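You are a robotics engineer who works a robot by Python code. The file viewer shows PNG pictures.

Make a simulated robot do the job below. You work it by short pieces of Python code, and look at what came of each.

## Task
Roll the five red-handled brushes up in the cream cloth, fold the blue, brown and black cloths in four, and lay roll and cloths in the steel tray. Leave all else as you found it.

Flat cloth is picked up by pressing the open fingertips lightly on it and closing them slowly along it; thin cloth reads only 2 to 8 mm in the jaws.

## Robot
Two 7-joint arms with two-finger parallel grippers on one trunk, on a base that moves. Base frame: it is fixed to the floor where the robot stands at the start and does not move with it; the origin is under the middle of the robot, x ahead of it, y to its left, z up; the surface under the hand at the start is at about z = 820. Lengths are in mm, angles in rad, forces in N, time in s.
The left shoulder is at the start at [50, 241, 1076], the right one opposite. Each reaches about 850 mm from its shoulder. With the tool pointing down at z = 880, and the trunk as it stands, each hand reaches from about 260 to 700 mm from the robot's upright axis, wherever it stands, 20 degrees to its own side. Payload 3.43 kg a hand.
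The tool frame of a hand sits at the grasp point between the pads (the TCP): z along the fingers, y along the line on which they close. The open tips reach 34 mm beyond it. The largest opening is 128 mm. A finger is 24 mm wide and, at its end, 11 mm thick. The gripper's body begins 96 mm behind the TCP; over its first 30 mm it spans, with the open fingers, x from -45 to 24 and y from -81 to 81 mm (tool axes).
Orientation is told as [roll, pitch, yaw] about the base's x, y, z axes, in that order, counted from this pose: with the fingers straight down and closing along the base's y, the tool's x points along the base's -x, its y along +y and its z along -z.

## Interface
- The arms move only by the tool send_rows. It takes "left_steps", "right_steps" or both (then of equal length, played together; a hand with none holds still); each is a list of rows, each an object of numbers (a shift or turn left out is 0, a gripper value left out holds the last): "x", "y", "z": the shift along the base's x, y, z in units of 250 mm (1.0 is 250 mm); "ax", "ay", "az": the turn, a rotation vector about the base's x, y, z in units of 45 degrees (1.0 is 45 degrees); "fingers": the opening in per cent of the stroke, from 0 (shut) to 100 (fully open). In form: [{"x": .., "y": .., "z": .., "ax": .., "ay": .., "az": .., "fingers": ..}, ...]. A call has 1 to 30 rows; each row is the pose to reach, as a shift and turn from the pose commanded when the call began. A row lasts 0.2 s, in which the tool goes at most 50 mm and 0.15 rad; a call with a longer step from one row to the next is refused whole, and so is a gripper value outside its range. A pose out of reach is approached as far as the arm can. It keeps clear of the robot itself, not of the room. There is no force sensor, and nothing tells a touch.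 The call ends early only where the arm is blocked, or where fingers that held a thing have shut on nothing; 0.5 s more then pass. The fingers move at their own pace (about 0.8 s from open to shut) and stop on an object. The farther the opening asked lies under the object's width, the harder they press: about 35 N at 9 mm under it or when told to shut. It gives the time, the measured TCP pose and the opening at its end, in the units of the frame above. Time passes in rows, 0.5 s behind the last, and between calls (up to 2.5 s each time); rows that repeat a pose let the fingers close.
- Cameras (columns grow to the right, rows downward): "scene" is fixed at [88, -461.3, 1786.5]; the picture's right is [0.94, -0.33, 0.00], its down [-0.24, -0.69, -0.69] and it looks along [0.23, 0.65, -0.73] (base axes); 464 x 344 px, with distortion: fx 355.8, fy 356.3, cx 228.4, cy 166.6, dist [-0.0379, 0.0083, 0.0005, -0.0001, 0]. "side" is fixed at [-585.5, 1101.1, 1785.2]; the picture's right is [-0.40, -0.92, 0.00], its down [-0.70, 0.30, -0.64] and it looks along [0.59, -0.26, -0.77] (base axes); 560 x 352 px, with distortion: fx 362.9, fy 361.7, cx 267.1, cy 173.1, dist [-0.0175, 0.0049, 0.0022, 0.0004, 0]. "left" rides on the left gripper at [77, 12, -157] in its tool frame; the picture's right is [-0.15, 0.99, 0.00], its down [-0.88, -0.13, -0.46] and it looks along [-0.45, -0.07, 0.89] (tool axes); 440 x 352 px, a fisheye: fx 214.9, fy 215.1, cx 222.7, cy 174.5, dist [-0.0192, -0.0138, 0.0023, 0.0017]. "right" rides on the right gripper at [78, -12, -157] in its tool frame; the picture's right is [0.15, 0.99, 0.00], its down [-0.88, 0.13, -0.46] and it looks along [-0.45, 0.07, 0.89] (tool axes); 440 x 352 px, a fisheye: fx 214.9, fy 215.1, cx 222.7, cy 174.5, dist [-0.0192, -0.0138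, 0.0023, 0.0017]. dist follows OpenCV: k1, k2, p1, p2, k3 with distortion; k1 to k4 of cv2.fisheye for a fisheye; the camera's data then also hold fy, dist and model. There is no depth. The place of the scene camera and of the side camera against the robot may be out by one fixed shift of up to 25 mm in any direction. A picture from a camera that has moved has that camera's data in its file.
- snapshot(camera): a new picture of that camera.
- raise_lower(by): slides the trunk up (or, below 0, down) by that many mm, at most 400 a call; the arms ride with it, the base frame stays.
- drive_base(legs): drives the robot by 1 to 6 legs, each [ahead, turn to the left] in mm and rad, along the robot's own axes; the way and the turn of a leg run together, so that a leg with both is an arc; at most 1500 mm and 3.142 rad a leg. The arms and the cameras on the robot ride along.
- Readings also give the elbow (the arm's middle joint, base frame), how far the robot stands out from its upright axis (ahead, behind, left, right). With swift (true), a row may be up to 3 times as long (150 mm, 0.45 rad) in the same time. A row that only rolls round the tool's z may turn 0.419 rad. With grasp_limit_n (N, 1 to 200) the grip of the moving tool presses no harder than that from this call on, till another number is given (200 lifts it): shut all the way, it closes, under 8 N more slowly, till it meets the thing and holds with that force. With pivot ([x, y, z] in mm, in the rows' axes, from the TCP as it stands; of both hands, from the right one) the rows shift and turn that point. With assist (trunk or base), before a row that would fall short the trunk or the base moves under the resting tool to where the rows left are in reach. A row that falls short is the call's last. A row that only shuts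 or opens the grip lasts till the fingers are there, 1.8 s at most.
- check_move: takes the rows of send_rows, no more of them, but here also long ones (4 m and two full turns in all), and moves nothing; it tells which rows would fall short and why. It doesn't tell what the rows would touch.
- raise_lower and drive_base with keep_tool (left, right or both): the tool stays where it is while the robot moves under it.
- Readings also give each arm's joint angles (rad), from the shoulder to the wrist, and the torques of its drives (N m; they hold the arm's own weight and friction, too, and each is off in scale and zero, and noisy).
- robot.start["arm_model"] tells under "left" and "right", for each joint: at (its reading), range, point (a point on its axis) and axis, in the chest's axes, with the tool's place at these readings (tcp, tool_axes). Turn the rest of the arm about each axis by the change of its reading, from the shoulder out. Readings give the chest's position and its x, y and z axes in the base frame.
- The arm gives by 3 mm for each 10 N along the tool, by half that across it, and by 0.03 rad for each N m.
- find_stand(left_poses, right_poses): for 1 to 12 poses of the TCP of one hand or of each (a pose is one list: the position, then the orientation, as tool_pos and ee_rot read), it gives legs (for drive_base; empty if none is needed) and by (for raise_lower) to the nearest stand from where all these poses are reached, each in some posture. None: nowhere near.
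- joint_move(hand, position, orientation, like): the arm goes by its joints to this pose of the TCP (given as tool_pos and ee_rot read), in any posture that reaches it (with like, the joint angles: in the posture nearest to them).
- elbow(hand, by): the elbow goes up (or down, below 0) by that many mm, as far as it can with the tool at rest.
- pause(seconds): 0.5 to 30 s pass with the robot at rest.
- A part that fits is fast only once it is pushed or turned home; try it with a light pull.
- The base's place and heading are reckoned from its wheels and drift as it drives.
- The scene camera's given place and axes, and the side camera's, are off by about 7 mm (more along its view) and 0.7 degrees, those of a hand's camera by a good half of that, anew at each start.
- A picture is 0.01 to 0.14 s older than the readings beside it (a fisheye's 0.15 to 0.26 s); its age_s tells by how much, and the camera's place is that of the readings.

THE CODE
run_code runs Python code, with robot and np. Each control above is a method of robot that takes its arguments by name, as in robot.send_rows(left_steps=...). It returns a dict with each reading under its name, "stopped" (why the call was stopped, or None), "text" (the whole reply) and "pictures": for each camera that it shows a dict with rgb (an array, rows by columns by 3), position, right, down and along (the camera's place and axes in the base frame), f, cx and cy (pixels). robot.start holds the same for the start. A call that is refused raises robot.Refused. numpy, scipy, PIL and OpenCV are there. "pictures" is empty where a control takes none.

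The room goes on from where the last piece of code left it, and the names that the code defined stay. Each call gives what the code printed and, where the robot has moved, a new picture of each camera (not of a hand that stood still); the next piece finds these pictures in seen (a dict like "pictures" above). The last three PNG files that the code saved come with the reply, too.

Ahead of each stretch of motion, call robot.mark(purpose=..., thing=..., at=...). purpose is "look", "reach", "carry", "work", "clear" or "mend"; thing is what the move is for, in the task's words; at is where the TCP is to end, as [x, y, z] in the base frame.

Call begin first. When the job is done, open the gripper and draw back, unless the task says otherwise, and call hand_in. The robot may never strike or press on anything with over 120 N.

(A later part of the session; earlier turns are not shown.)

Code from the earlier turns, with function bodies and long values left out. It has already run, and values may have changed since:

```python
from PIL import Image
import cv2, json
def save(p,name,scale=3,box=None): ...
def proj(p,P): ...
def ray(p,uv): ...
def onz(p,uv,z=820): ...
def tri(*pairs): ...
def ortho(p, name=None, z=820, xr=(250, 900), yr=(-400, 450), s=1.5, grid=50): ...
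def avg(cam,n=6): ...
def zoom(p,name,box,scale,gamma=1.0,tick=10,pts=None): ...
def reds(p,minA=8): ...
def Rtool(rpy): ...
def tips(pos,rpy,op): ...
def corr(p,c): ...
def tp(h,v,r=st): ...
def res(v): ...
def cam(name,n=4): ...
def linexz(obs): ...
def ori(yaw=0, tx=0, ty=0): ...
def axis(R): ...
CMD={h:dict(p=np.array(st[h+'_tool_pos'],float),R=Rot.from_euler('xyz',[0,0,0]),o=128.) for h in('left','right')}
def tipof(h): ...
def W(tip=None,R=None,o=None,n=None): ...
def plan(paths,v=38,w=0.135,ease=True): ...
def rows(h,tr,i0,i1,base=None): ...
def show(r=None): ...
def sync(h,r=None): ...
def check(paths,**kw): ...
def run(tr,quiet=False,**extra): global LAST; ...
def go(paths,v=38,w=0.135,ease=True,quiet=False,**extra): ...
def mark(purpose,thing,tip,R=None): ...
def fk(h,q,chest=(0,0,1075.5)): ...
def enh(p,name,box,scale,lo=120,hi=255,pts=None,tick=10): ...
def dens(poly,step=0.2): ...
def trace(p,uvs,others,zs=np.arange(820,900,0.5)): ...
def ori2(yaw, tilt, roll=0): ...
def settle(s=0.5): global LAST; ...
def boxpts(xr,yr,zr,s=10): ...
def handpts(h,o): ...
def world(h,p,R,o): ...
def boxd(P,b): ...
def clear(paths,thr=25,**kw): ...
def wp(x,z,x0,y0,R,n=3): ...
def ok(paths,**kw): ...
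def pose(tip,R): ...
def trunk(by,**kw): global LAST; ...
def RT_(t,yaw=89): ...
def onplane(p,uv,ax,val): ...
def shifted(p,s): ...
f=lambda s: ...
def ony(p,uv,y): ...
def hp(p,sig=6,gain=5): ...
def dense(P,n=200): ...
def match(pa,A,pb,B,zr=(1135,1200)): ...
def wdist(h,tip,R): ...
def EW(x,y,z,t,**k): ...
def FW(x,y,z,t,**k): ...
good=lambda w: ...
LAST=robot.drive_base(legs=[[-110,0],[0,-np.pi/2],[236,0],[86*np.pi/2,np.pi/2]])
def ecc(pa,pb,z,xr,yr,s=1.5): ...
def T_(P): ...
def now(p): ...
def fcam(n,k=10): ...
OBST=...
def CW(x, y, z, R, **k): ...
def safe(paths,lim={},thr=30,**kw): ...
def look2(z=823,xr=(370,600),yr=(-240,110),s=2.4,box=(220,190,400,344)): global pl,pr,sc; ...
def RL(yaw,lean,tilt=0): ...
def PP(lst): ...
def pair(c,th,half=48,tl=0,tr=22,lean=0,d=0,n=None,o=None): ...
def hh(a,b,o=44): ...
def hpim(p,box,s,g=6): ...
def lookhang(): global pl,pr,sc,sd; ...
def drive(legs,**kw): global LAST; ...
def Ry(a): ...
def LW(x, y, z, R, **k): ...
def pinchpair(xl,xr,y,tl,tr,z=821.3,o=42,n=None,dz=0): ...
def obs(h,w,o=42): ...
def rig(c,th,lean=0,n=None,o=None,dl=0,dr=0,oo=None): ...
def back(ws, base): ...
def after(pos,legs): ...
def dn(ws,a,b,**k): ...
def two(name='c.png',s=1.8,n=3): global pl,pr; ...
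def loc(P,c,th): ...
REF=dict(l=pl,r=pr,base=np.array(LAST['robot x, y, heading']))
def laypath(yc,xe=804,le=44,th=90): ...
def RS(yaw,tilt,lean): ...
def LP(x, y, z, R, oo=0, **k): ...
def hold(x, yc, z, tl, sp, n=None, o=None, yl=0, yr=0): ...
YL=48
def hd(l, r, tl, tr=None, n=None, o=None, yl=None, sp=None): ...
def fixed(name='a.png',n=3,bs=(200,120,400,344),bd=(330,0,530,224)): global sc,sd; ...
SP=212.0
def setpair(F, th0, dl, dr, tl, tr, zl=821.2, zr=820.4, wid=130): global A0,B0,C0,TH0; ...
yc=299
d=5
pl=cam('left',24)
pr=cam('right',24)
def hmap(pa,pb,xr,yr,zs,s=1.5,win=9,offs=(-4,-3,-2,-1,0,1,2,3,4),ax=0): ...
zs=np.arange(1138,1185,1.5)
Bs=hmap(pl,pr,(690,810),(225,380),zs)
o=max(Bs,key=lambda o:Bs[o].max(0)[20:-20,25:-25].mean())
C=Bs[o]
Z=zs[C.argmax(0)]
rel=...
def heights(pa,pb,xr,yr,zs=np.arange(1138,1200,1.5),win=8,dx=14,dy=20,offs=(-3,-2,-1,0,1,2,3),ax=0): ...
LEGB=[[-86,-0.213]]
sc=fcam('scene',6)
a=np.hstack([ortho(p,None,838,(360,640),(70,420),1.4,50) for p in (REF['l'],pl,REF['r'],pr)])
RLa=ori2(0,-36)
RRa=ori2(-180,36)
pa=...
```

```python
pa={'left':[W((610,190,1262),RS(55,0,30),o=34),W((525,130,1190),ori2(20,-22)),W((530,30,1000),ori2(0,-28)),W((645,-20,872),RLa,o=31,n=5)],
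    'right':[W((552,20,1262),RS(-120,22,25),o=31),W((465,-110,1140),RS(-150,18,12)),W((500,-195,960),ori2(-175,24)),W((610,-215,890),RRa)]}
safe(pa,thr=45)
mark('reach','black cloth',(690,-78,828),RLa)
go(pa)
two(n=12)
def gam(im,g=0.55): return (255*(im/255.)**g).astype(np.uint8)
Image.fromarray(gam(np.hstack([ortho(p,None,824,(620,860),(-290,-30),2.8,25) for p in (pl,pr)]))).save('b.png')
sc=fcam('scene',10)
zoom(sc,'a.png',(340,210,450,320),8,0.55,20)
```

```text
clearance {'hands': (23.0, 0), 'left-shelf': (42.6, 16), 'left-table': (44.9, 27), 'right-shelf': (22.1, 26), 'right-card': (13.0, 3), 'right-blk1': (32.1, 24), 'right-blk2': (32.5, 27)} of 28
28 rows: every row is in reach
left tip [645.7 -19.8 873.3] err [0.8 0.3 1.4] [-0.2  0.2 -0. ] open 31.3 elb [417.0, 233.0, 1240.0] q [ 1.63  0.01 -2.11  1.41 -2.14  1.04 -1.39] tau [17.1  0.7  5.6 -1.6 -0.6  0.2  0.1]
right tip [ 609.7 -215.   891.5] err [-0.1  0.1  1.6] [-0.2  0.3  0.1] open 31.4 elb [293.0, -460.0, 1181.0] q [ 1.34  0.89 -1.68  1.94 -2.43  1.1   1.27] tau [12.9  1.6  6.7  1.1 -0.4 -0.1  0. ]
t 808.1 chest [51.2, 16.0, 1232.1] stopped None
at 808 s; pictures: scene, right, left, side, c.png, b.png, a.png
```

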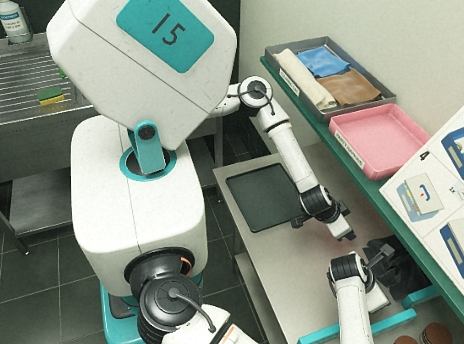

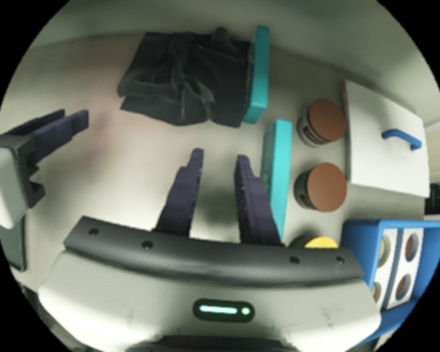

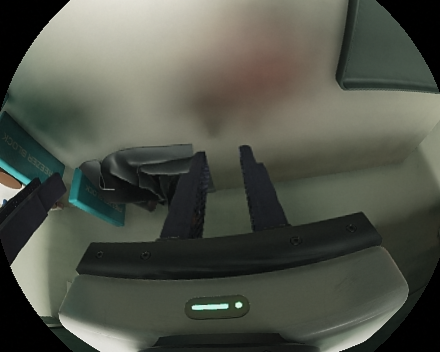

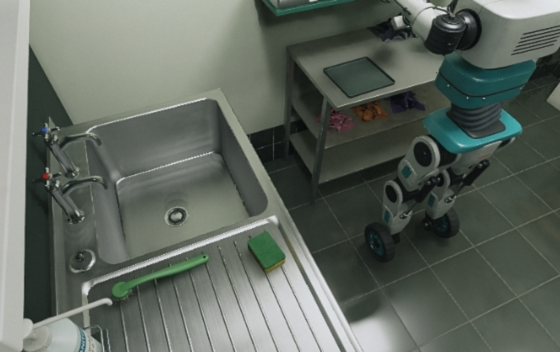

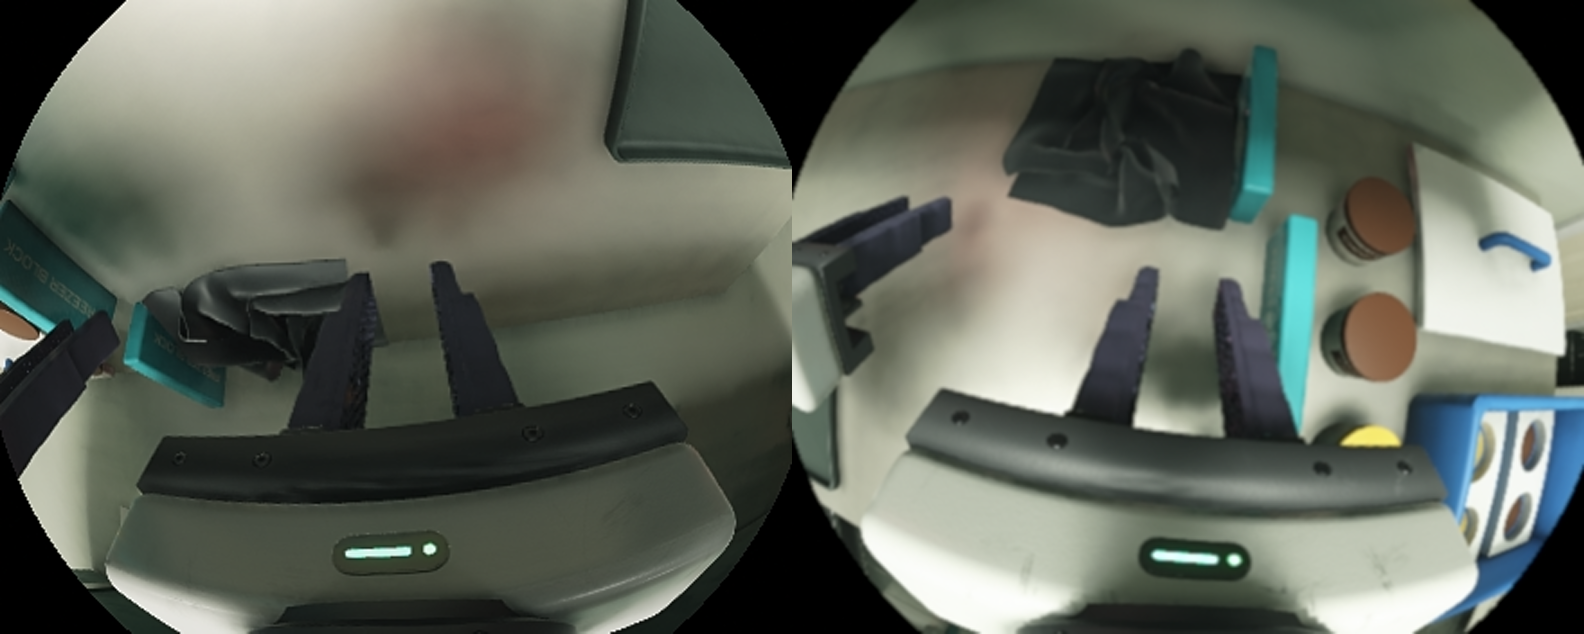

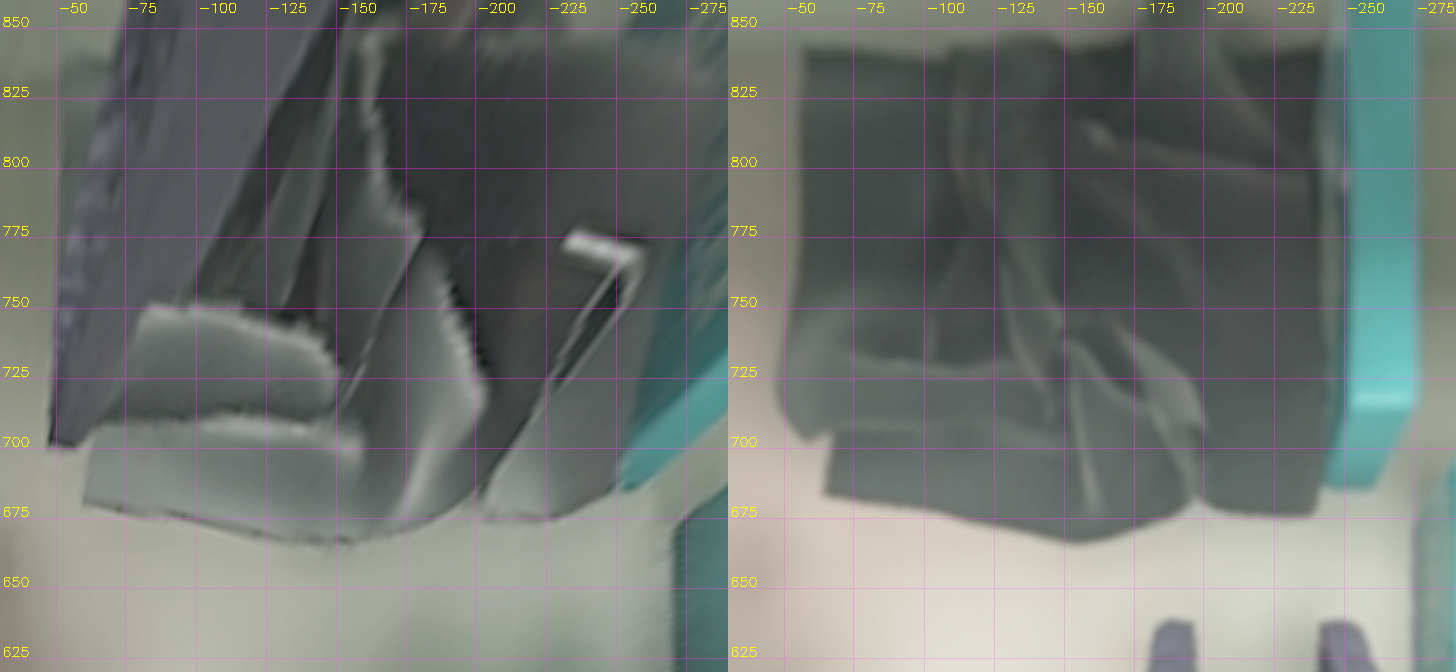

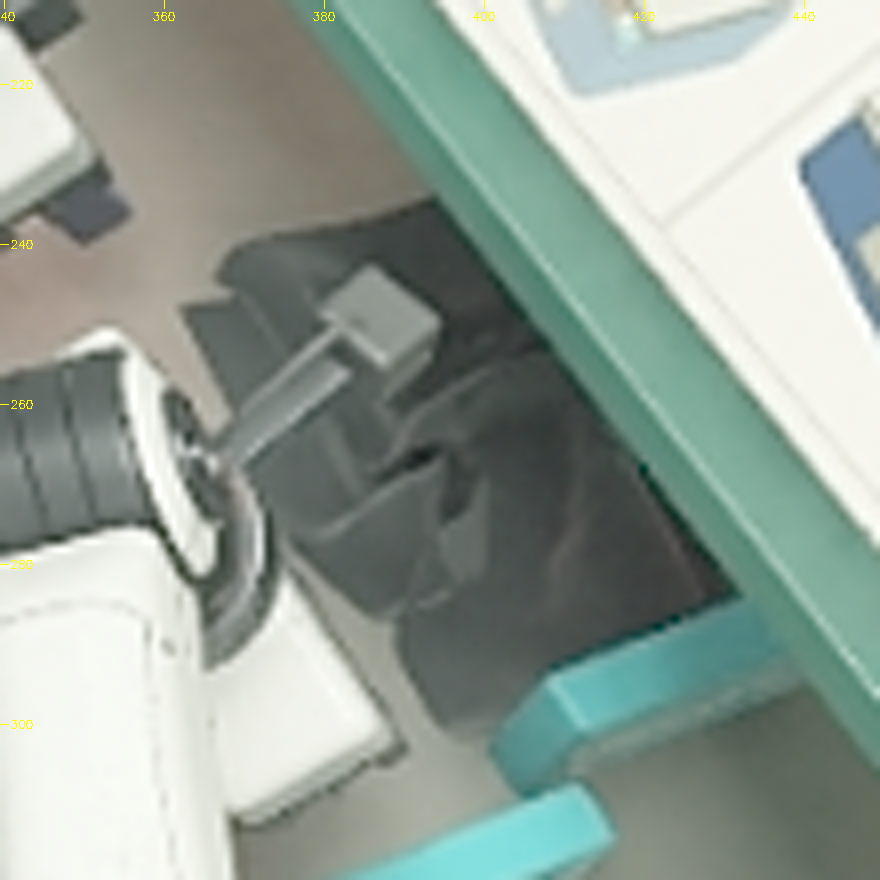

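```python
for h in CMD: CMD[h]['p']=CMD[h]['p']+[0,0,1.5]
print(tri((pl,(192,144.5)),(pr,(119.5,109)),(sc,(362.5,247.5))))
RLb=ori2(0,-35)
pa={'left':[LW(675,-62,855,RLb,o=31,n=4),LW(687,-76,836,RLb,n=2),LW(689,-76,820.0,RLb,n=3)],
    'right':[W((560,-262,935),ori2(-180,30)),W((556,-268,938)),W()]}
safe(pa,thr=40)
go(pa)
two(n=8)
Image.fromarray(np.hstack([zoom(pl,None,(140,100,290,210),5,0.55,10),zoom(pr,None,(60,50,210,160),5,0.55,10)])).save('b.png')
```

```text
(array([686.3, -60.6, 820.6]), [0.9, 2.6, 1.8])
clearance {'hands': (28.9, 0), 'left-shelf': (25.2, 4), 'left-table': (0.0, 8), 'right-shelf': (21.2, 0), 'right-blk2': (18.2, 1)} of 9
9 rows: every row is in reach
left tip [699.7 -75.7 828.7] err [0.8 0.2 1.8] [ 0.1 -0.2  0.1] open 31.3 elb [394.0, 152.0, 1175.0] q [ 1.41 -0.26 -2.1   0.78 -2.02  0.92 -1.71] tau [15.7 -0.9  3.4 -1.4 -0.2 -0.1  0.1]
right tip [ 555.5 -267.7  938.1] err [-0.6  0.2  0.1] [ 0.1 -0.2  0. ] open 31.4 elb [236.0, -502.0, 1211.0] q [ 1.44  1.13 -1.63  2.12 -2.18  1.17  1.09] tau [10.6  0.5  6.6  0.5 -0.4 -0.3  0. ]
t 810.2 chest [50.8, 16.0, 1232.2] stopped None
at 810 s; pictures: scene, right, left, side, c.png, b.png
```

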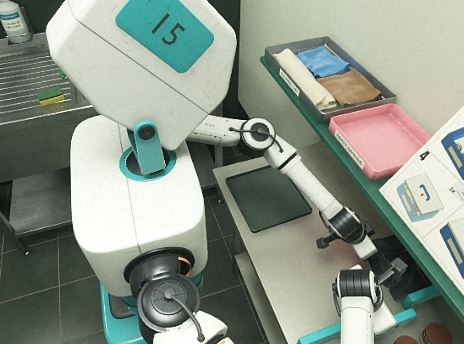

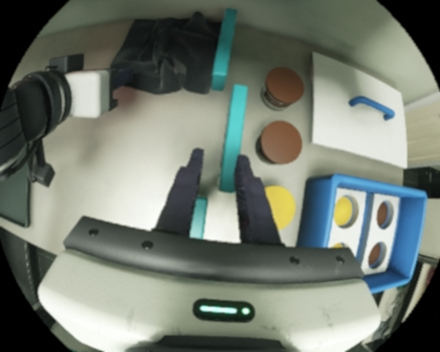

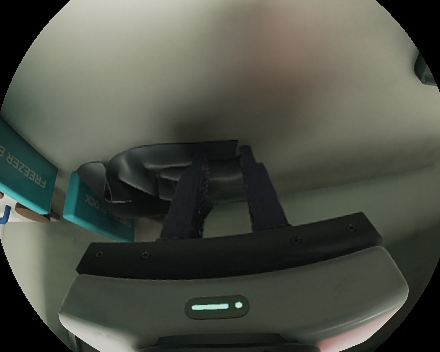

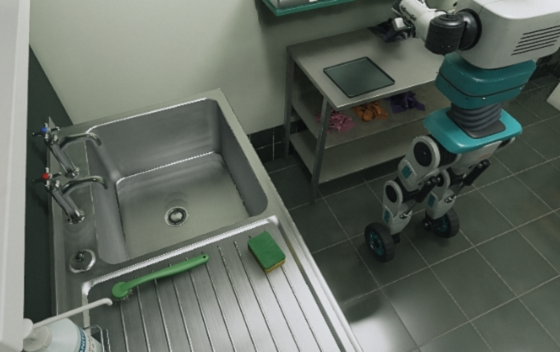

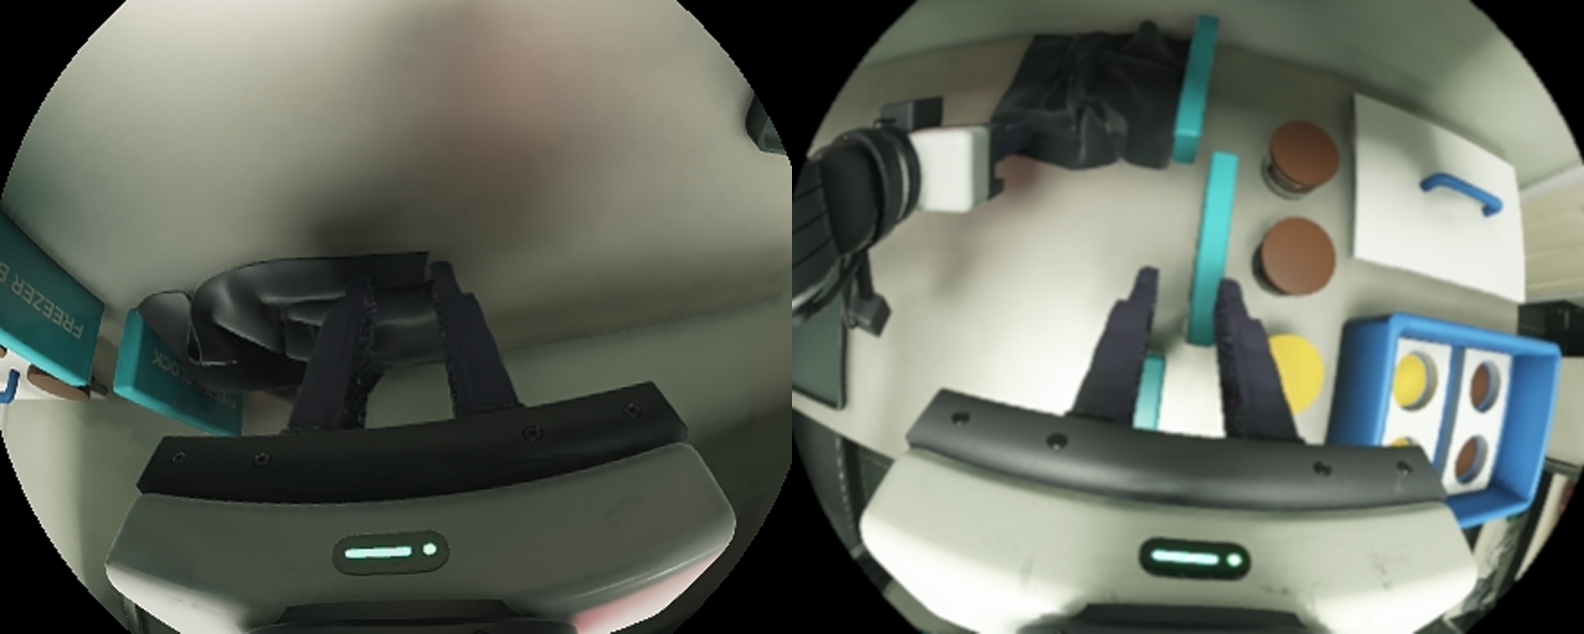

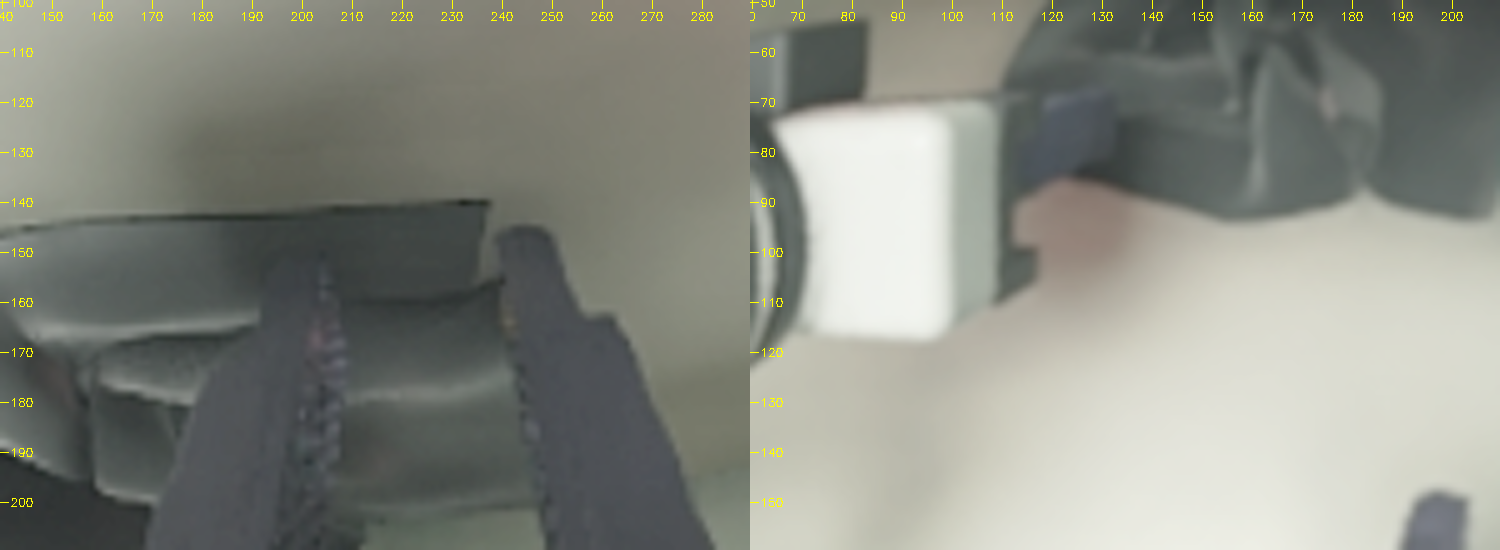

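```python
mark('work','black cloth',(640,-5,850),RLb)
go({'left':[LW(680,-76,820.3,RLb,o=21,n=3),LW(675,-76,820.3,RLb,o=0,n=6),W(n=2)]},ease=False,quiet=True)
print(LAST['left_opening'])
pa={'left':[LW(668,-68,838,RLb,n=3),LW(640,-25,845,RLb,n=4)]}
safe(pa,thr=30)
go(pa)
two(n=10)
Image.fromarray(gam(np.hstack([ortho(p,None,824,(590,840),(-290,10),2.4,25) for p in (pl,pr)]))).save('b.png')
```

```text
2.2
clearance {'hands': (67.8, 0), 'left-table': (5.6, 0)} of 7
7 rows: every row is in reach
left tip [650.9 -24.  851.9] err [ 1.  1. -0.] [ 0.1 -0.1 -0.1] open 2.2 elb [416.0, 226.0, 1219.0] q [ 1.56 -0.02 -2.1   1.33 -2.15  1.03 -1.43] tau [16.7 -0.6  5.6 -1.8 -0.4  0.2  0. ]
right tip [ 555.7 -267.8  937.9] err [-0.3  0.1 -0.1] [ 0.1 -0.1  0. ] open 31.4 elb [236.0, -503.0, 1211.0] q [ 1.44  1.14 -1.63  2.12 -2.18  1.17  1.09] tau [10.6  0.6  6.5  0.6 -0.4 -0.2  0. ]
t 816.5 chest [51.1, 16.0, 1231.6] stopped None
at 816 s; pictures: scene, left, side, c.png, b.png
```

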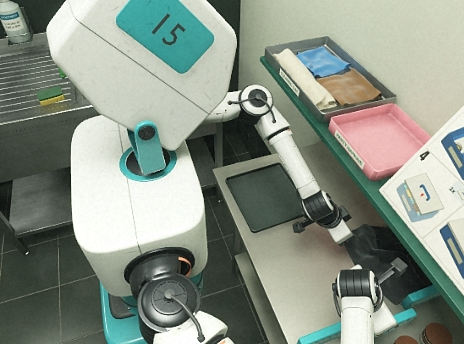

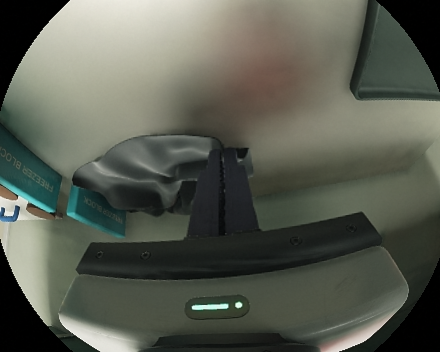

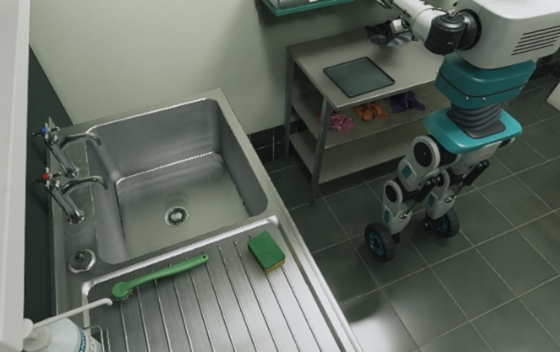

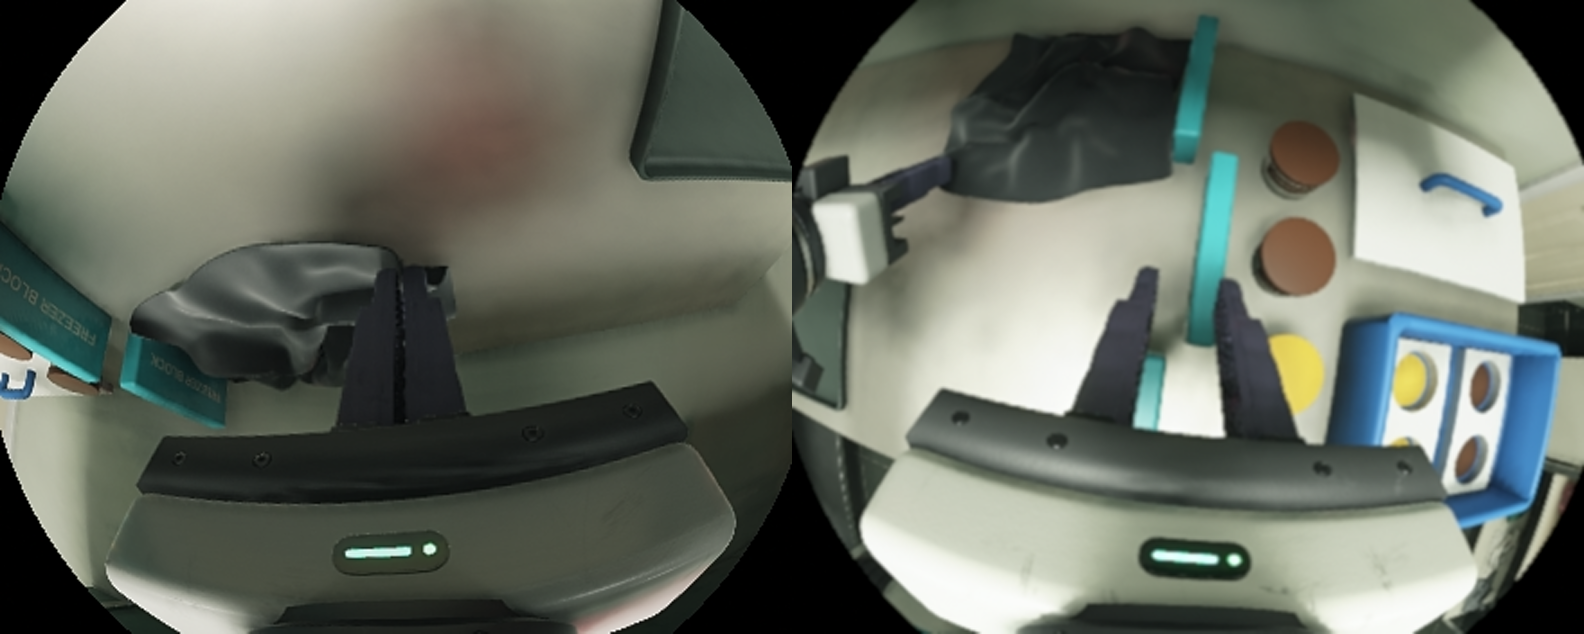

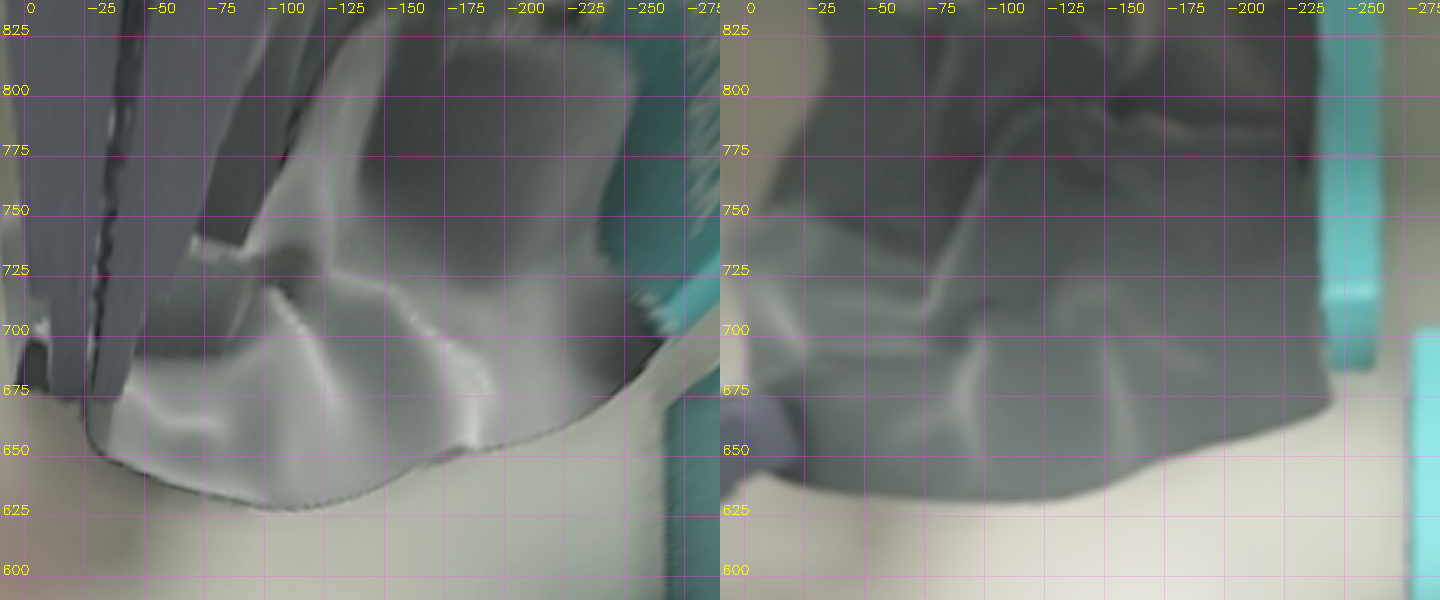

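```python
pa={'left':[LW(600,42,842,RLb,n=7)],'right':[W((590,-205,890),ori2(-180,33))]}
safe(pa,thr=40)
go(pa)
two(n=10)
Image.fromarray(gam(np.hstack([ortho(p,None,824,(570,820),(-290,10),2.4,25) for p in (pl,pr)]))).save('b.png')
```

```text
clearance {'hands': (78.5, 4), 'left-table': (22.0, 6), 'right-shelf': (26.4, 3), 'right-blk2': (20.2, 2)} of 7
7 rows: every row is in reach
left tip [610.7  42.4 849. ] err [0.8 0.4 0.1] [ 0.1 -0.1 -0.1] open 2.2 elb [416.0, 290.0, 1235.0] q [ 1.62  0.19 -2.16  1.67 -2.3   1.06 -1.27] tau [15.1 -0.5  5.5 -1.2 -0.4  0.3  0. ]
right tip [ 590.3 -204.7  890.1] err [0.3 0.4 0.1] [-0.1 -0.  -0.1] open 31.4 elb [296.0, -458.0, 1183.0] q [ 1.35  0.88 -1.69  1.98 -2.39  1.15  1.29] tau [12.1  0.7  6.6  1.1 -0.6 -0.1  0. ]
t 818.4 chest [51.1, 15.9, 1232.3] stopped None
at 818 s; pictures: scene, right, left, side, c.png, b.png
```

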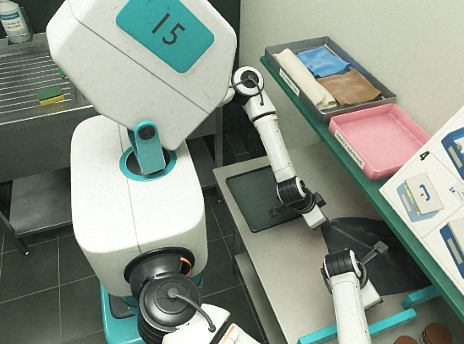

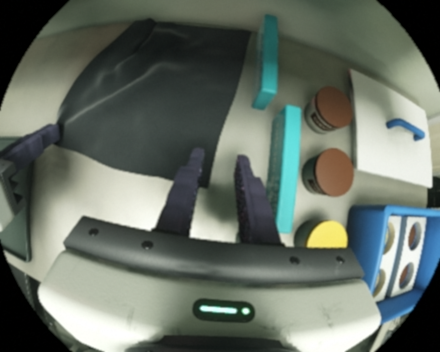

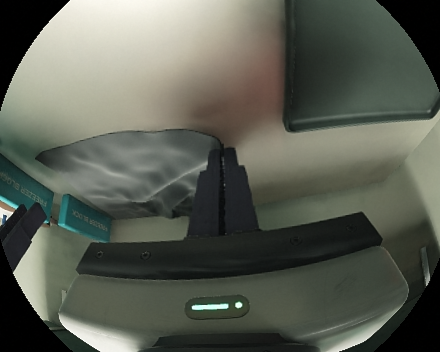

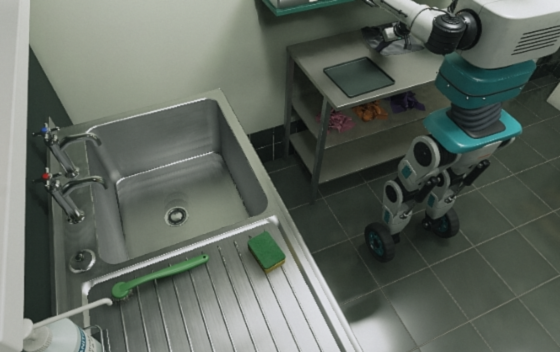

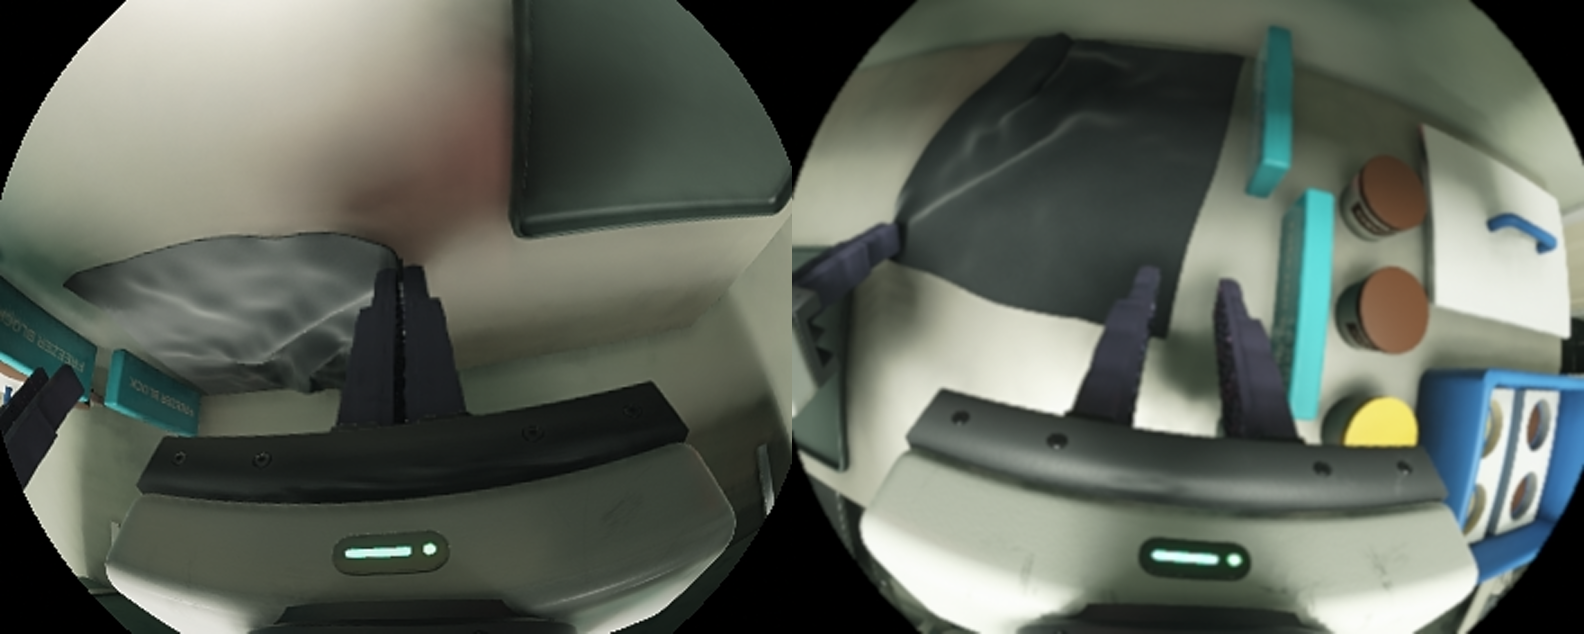

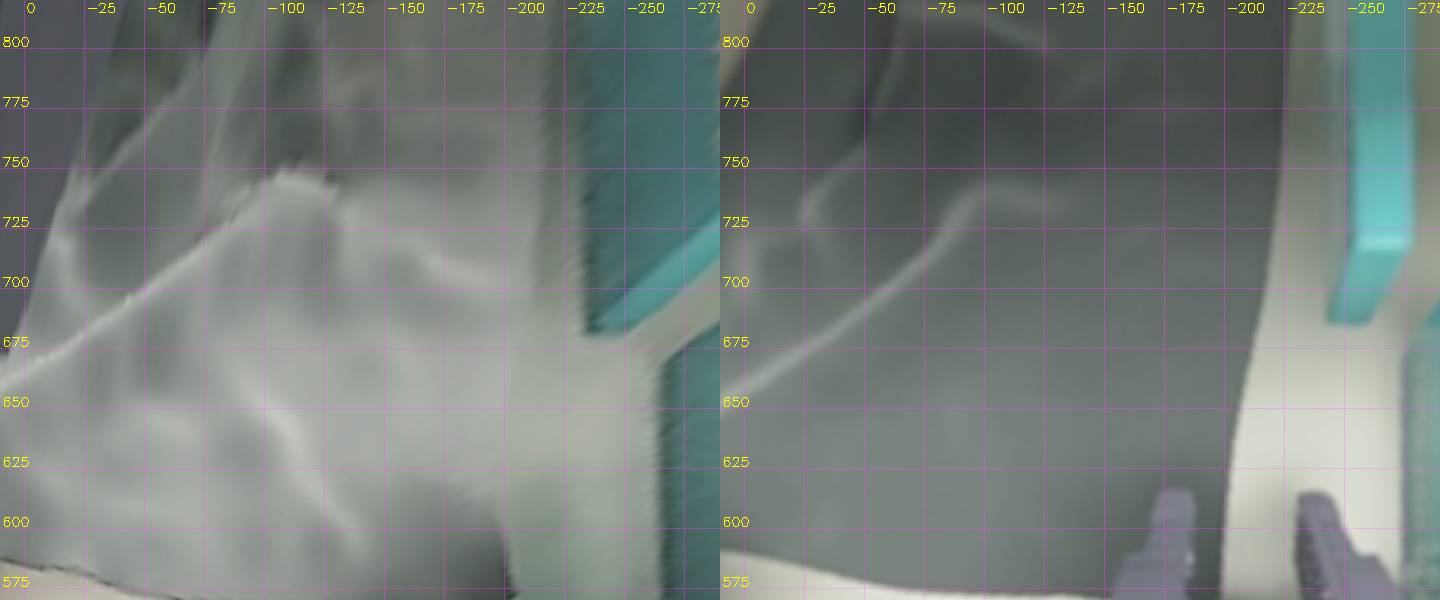

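```python
import inspect
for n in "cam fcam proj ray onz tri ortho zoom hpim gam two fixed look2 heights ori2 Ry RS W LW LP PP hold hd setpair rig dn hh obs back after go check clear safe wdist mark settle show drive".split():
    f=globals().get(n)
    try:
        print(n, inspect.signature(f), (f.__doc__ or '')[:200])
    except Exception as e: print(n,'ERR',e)
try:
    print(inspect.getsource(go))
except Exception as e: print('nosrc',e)
print(CMD)
print(SP,YL)
two()
fixed()
```

```text
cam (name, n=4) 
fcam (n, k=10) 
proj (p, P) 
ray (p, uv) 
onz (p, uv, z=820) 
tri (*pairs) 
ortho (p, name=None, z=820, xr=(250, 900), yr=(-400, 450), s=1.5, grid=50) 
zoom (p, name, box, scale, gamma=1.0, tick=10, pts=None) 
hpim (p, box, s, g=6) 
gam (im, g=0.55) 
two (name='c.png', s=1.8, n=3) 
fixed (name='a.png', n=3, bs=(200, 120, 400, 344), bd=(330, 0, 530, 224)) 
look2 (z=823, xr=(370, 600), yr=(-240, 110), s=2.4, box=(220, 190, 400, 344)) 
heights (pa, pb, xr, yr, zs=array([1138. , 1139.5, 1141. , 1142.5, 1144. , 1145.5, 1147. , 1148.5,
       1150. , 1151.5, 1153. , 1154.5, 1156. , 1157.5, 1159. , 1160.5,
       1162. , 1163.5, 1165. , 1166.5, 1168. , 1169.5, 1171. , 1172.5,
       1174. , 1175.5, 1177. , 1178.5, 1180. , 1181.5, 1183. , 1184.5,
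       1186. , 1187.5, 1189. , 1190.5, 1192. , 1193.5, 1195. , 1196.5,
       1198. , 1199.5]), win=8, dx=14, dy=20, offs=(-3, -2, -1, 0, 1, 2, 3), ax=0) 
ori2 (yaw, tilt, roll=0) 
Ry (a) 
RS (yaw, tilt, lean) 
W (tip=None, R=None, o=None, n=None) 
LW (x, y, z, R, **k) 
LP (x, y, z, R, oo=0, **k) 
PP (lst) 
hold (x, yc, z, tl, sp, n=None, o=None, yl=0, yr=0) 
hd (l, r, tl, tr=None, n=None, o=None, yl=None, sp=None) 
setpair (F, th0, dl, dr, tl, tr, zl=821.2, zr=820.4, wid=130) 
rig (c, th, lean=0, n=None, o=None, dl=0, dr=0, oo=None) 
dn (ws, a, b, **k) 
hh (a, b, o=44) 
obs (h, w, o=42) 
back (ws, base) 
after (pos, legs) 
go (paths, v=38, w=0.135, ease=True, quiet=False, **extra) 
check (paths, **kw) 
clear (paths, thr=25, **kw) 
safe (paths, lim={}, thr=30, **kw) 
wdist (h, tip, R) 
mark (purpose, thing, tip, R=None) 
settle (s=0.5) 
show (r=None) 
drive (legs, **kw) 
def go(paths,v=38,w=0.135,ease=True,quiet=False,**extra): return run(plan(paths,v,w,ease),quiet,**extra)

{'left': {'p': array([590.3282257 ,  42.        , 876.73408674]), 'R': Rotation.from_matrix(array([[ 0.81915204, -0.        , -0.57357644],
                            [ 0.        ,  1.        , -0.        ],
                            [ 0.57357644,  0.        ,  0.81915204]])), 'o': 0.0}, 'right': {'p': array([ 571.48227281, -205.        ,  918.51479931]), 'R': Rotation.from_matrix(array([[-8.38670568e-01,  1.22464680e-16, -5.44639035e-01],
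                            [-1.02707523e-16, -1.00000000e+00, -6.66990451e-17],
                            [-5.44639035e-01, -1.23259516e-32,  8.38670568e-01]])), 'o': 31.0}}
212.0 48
at 818 s; pictures: c.png, a.png
```

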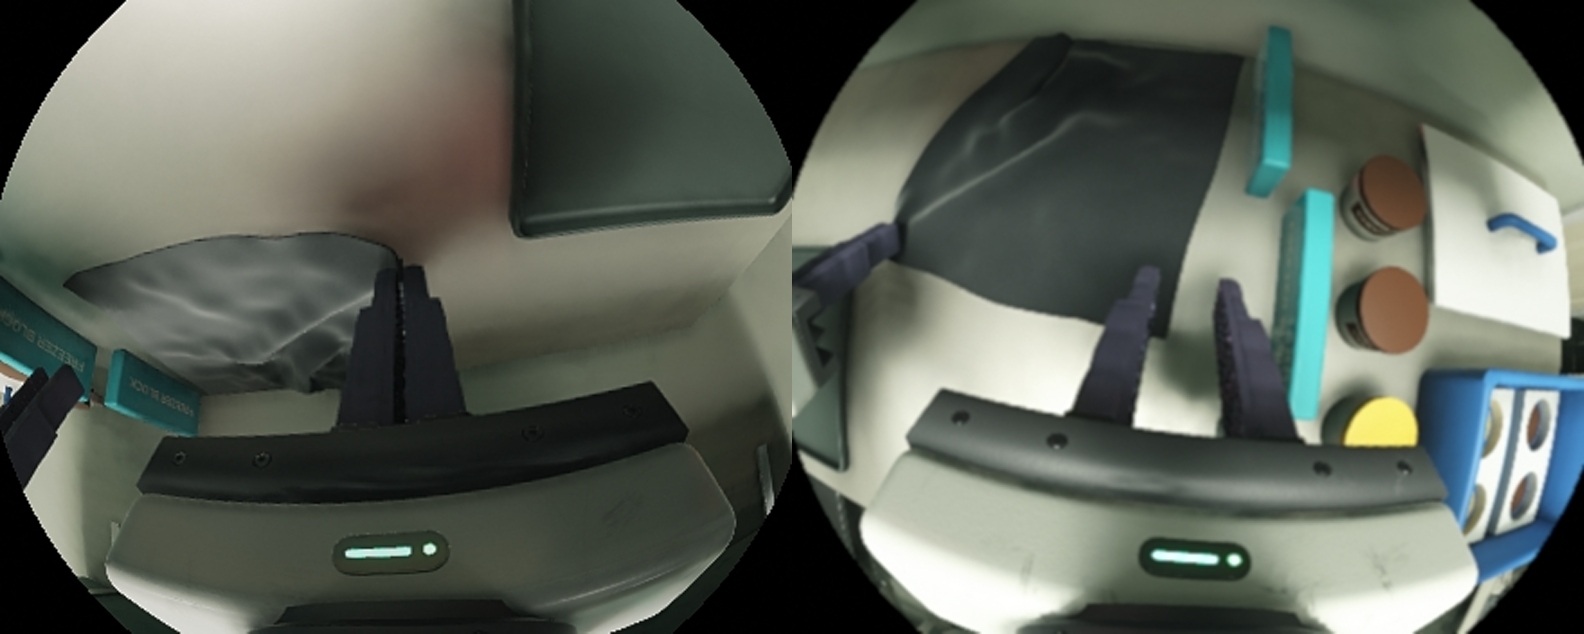

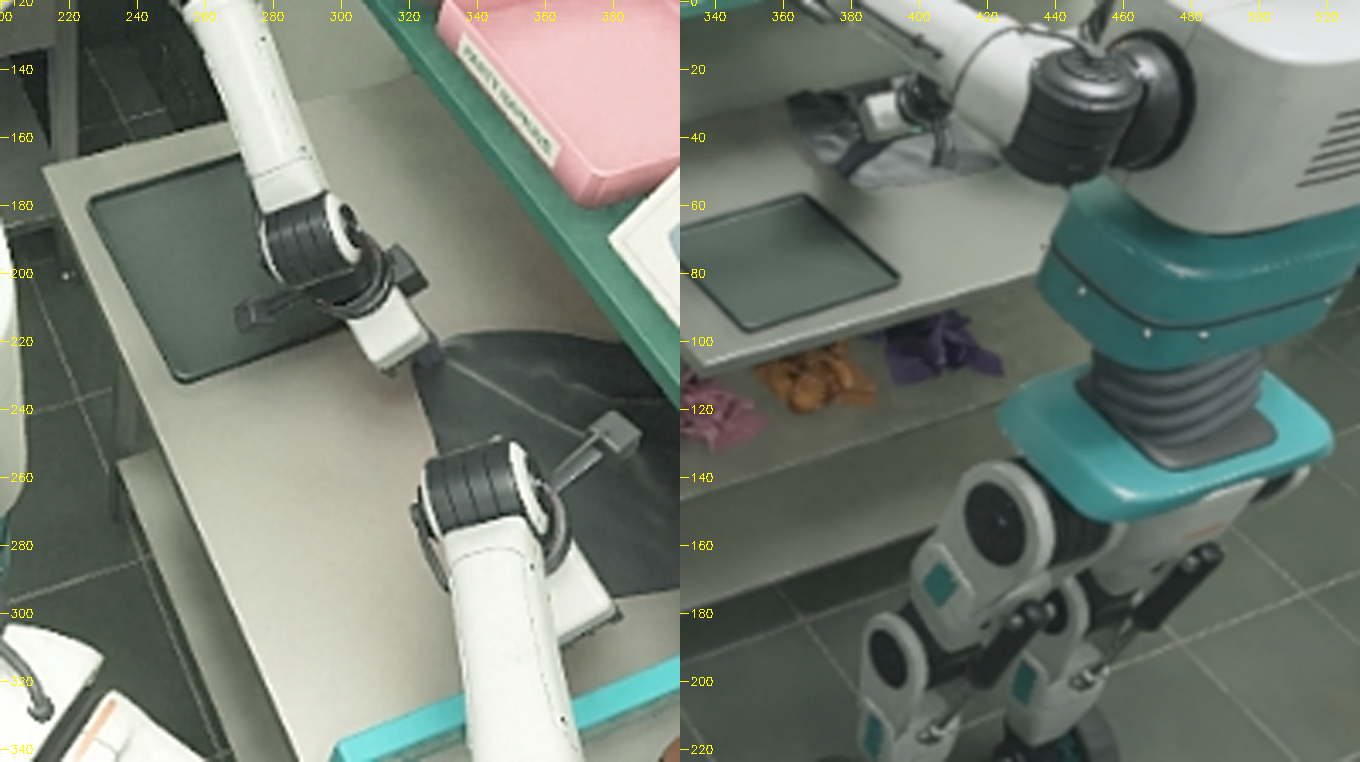

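```python
print(OBST)
a=zoom(pl,'z1.png',(10,120,110,200),8,gamma=0.7,tick=10)
b=zoom(pr,'z2.png',(160,130,260,210),8,gamma=0.7,tick=10)
print(tri((pl,(36,158)),(pr,(208,187))))
print(onz(pl,(36,158),821),onz(pr,(208,187),821))
```

```text
{'shelf': ((585, 860), (-700, 590), (1124, 1145)), 'pink': ((600, 820), (-62, 168), (1143, 1187)), 'card': ((603, 860), (-700, -52), (1143, 1450)), 'wall': ((845, 900), (-900, 900), (0, 2000)), 'blk1': ((355, 522), (-272, -243), (820, 892)), 'blk2': ((524, 690), (-305, -274), (820, 892)), 'blk3': ((685, 845), (-272, -240), (820, 892)), 'chest': ((-50, 188.0), (-171.3, 202.7), (1000, 1350)), 'dtray': ((376, 602), (98, 344), (820, 839)), 'tf': ((598, 610), (175, 562), (1143, 1182)), 'tb': ((838, 850), (175, 562), (1143, 1182)), 'tr': ((598, 848), (175, 187), (1143, 1182)), 'tl': ((598, 848), (556, 568), (1143, 1182)), 'floor': ((598, 848), (175, 562), (1135, 1145)), 'roll': ((607, 677), (232, 528), (1143, 1184))}
(array([ 568.7, -197.8,  826. ]), [1.4, 1.4])
[ 574.99697016 -206.64001704  821.        ] [ 567.62359801 -198.57878348  821.        ]
at 818 s; pictures: z1.png, z2.png
```

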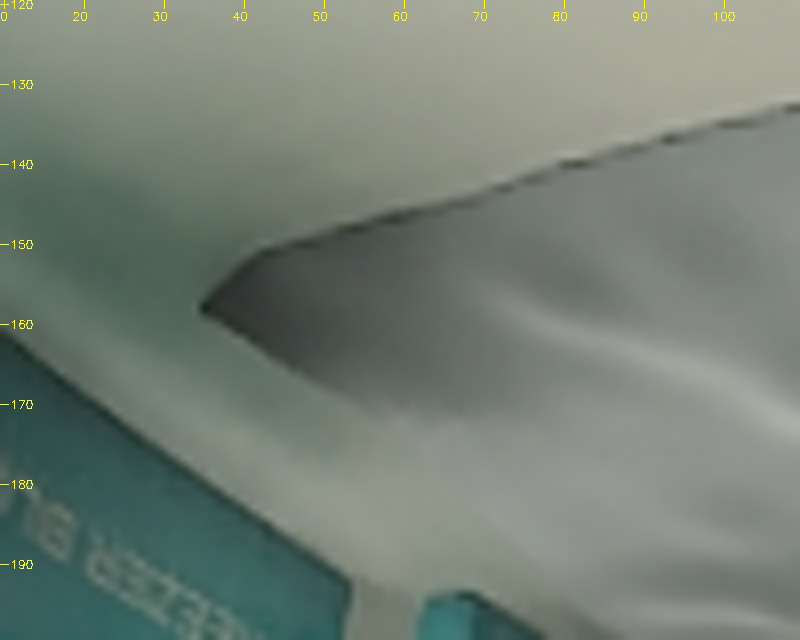

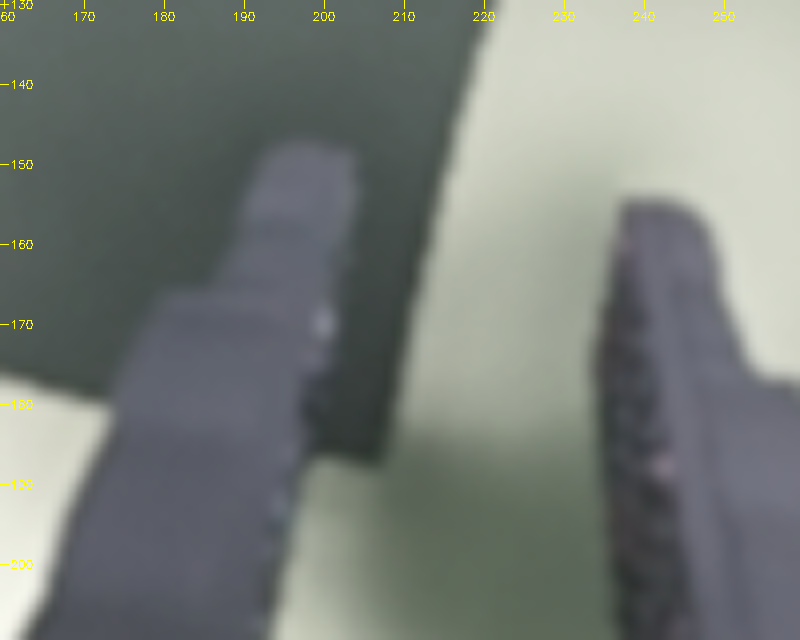

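```python
ortho(pr,'o1.png',z=821,xr=(500,860),yr=(-280,120),s=2.2);
```

```text
at 818 s; pictures: o1.png
```

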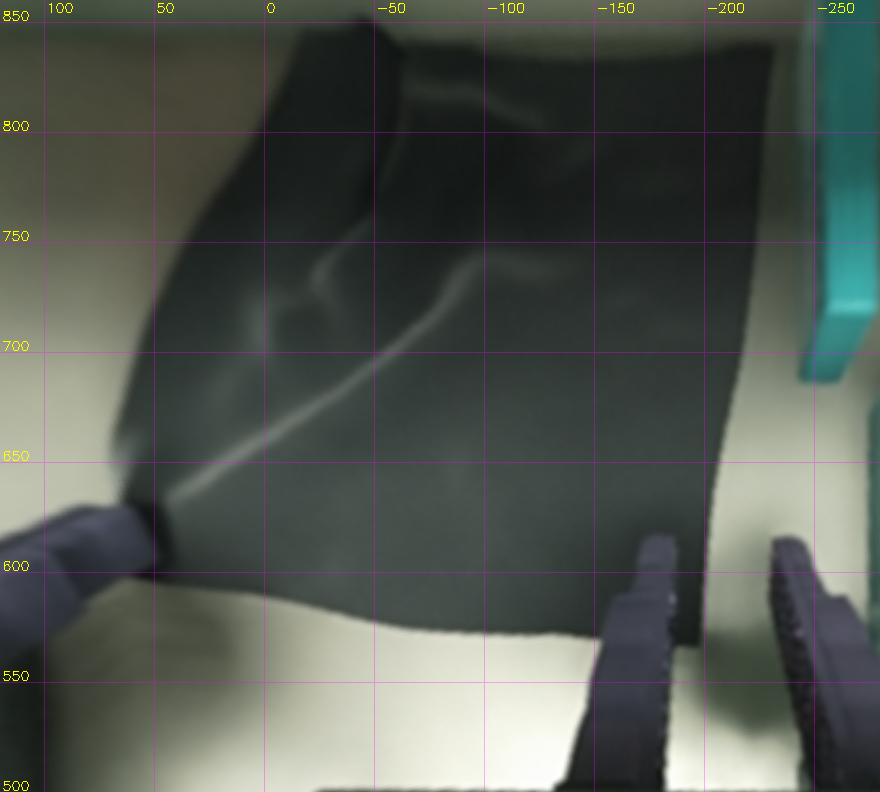

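```python
Rk=ori2(-180,29)
w1=LW(581,-187,848,Rk,o=31);w2=LW(581,-186,828,Rk,o=31,n=2)
P={'right':[w1,w2]}
safe(P)
mark('reach','black cloth',w2['tip'],Rk)
go(P)
pr=cam('right');zoom(pr,'z2.png',(160,110,280,210),7,gamma=0.7,tick=10,pts=[(568,-199,821),(581,-201.5,821),(581,-170.5,821)]);
```

```text
clearance {'hands': (60.0, 3), 'right-table': (8.0, 3)} of 4
4 rows: every row is in reach
left tip [610.8  42.5 849. ] err [0.9 0.5 0.1] [ 0.1 -0.1 -0.1] open 2.2 elb [416.0, 290.0, 1235.0] q [ 1.62  0.19 -2.16  1.67 -2.3   1.06 -1.27] tau [15.9  0.3  5.5 -0.8 -0.5  0.2  0. ]
right tip [ 591.9 -185.9  833.6] err [ 0.4  0.2 -0.3] [-0.2 -0.1 -0. ] open 31.4 elb [316.0, -433.0, 1161.0] q [ 1.28  0.77 -1.74  1.84 -2.39  1.1   1.3 ] tau [12.9  1.5  6.5  1.6 -0.3 -0.1 -0. ]
t 819.7 chest [51.1, 16.0, 1231.5] stopped None
at 820 s; pictures: scene, right, side, z2.png
```

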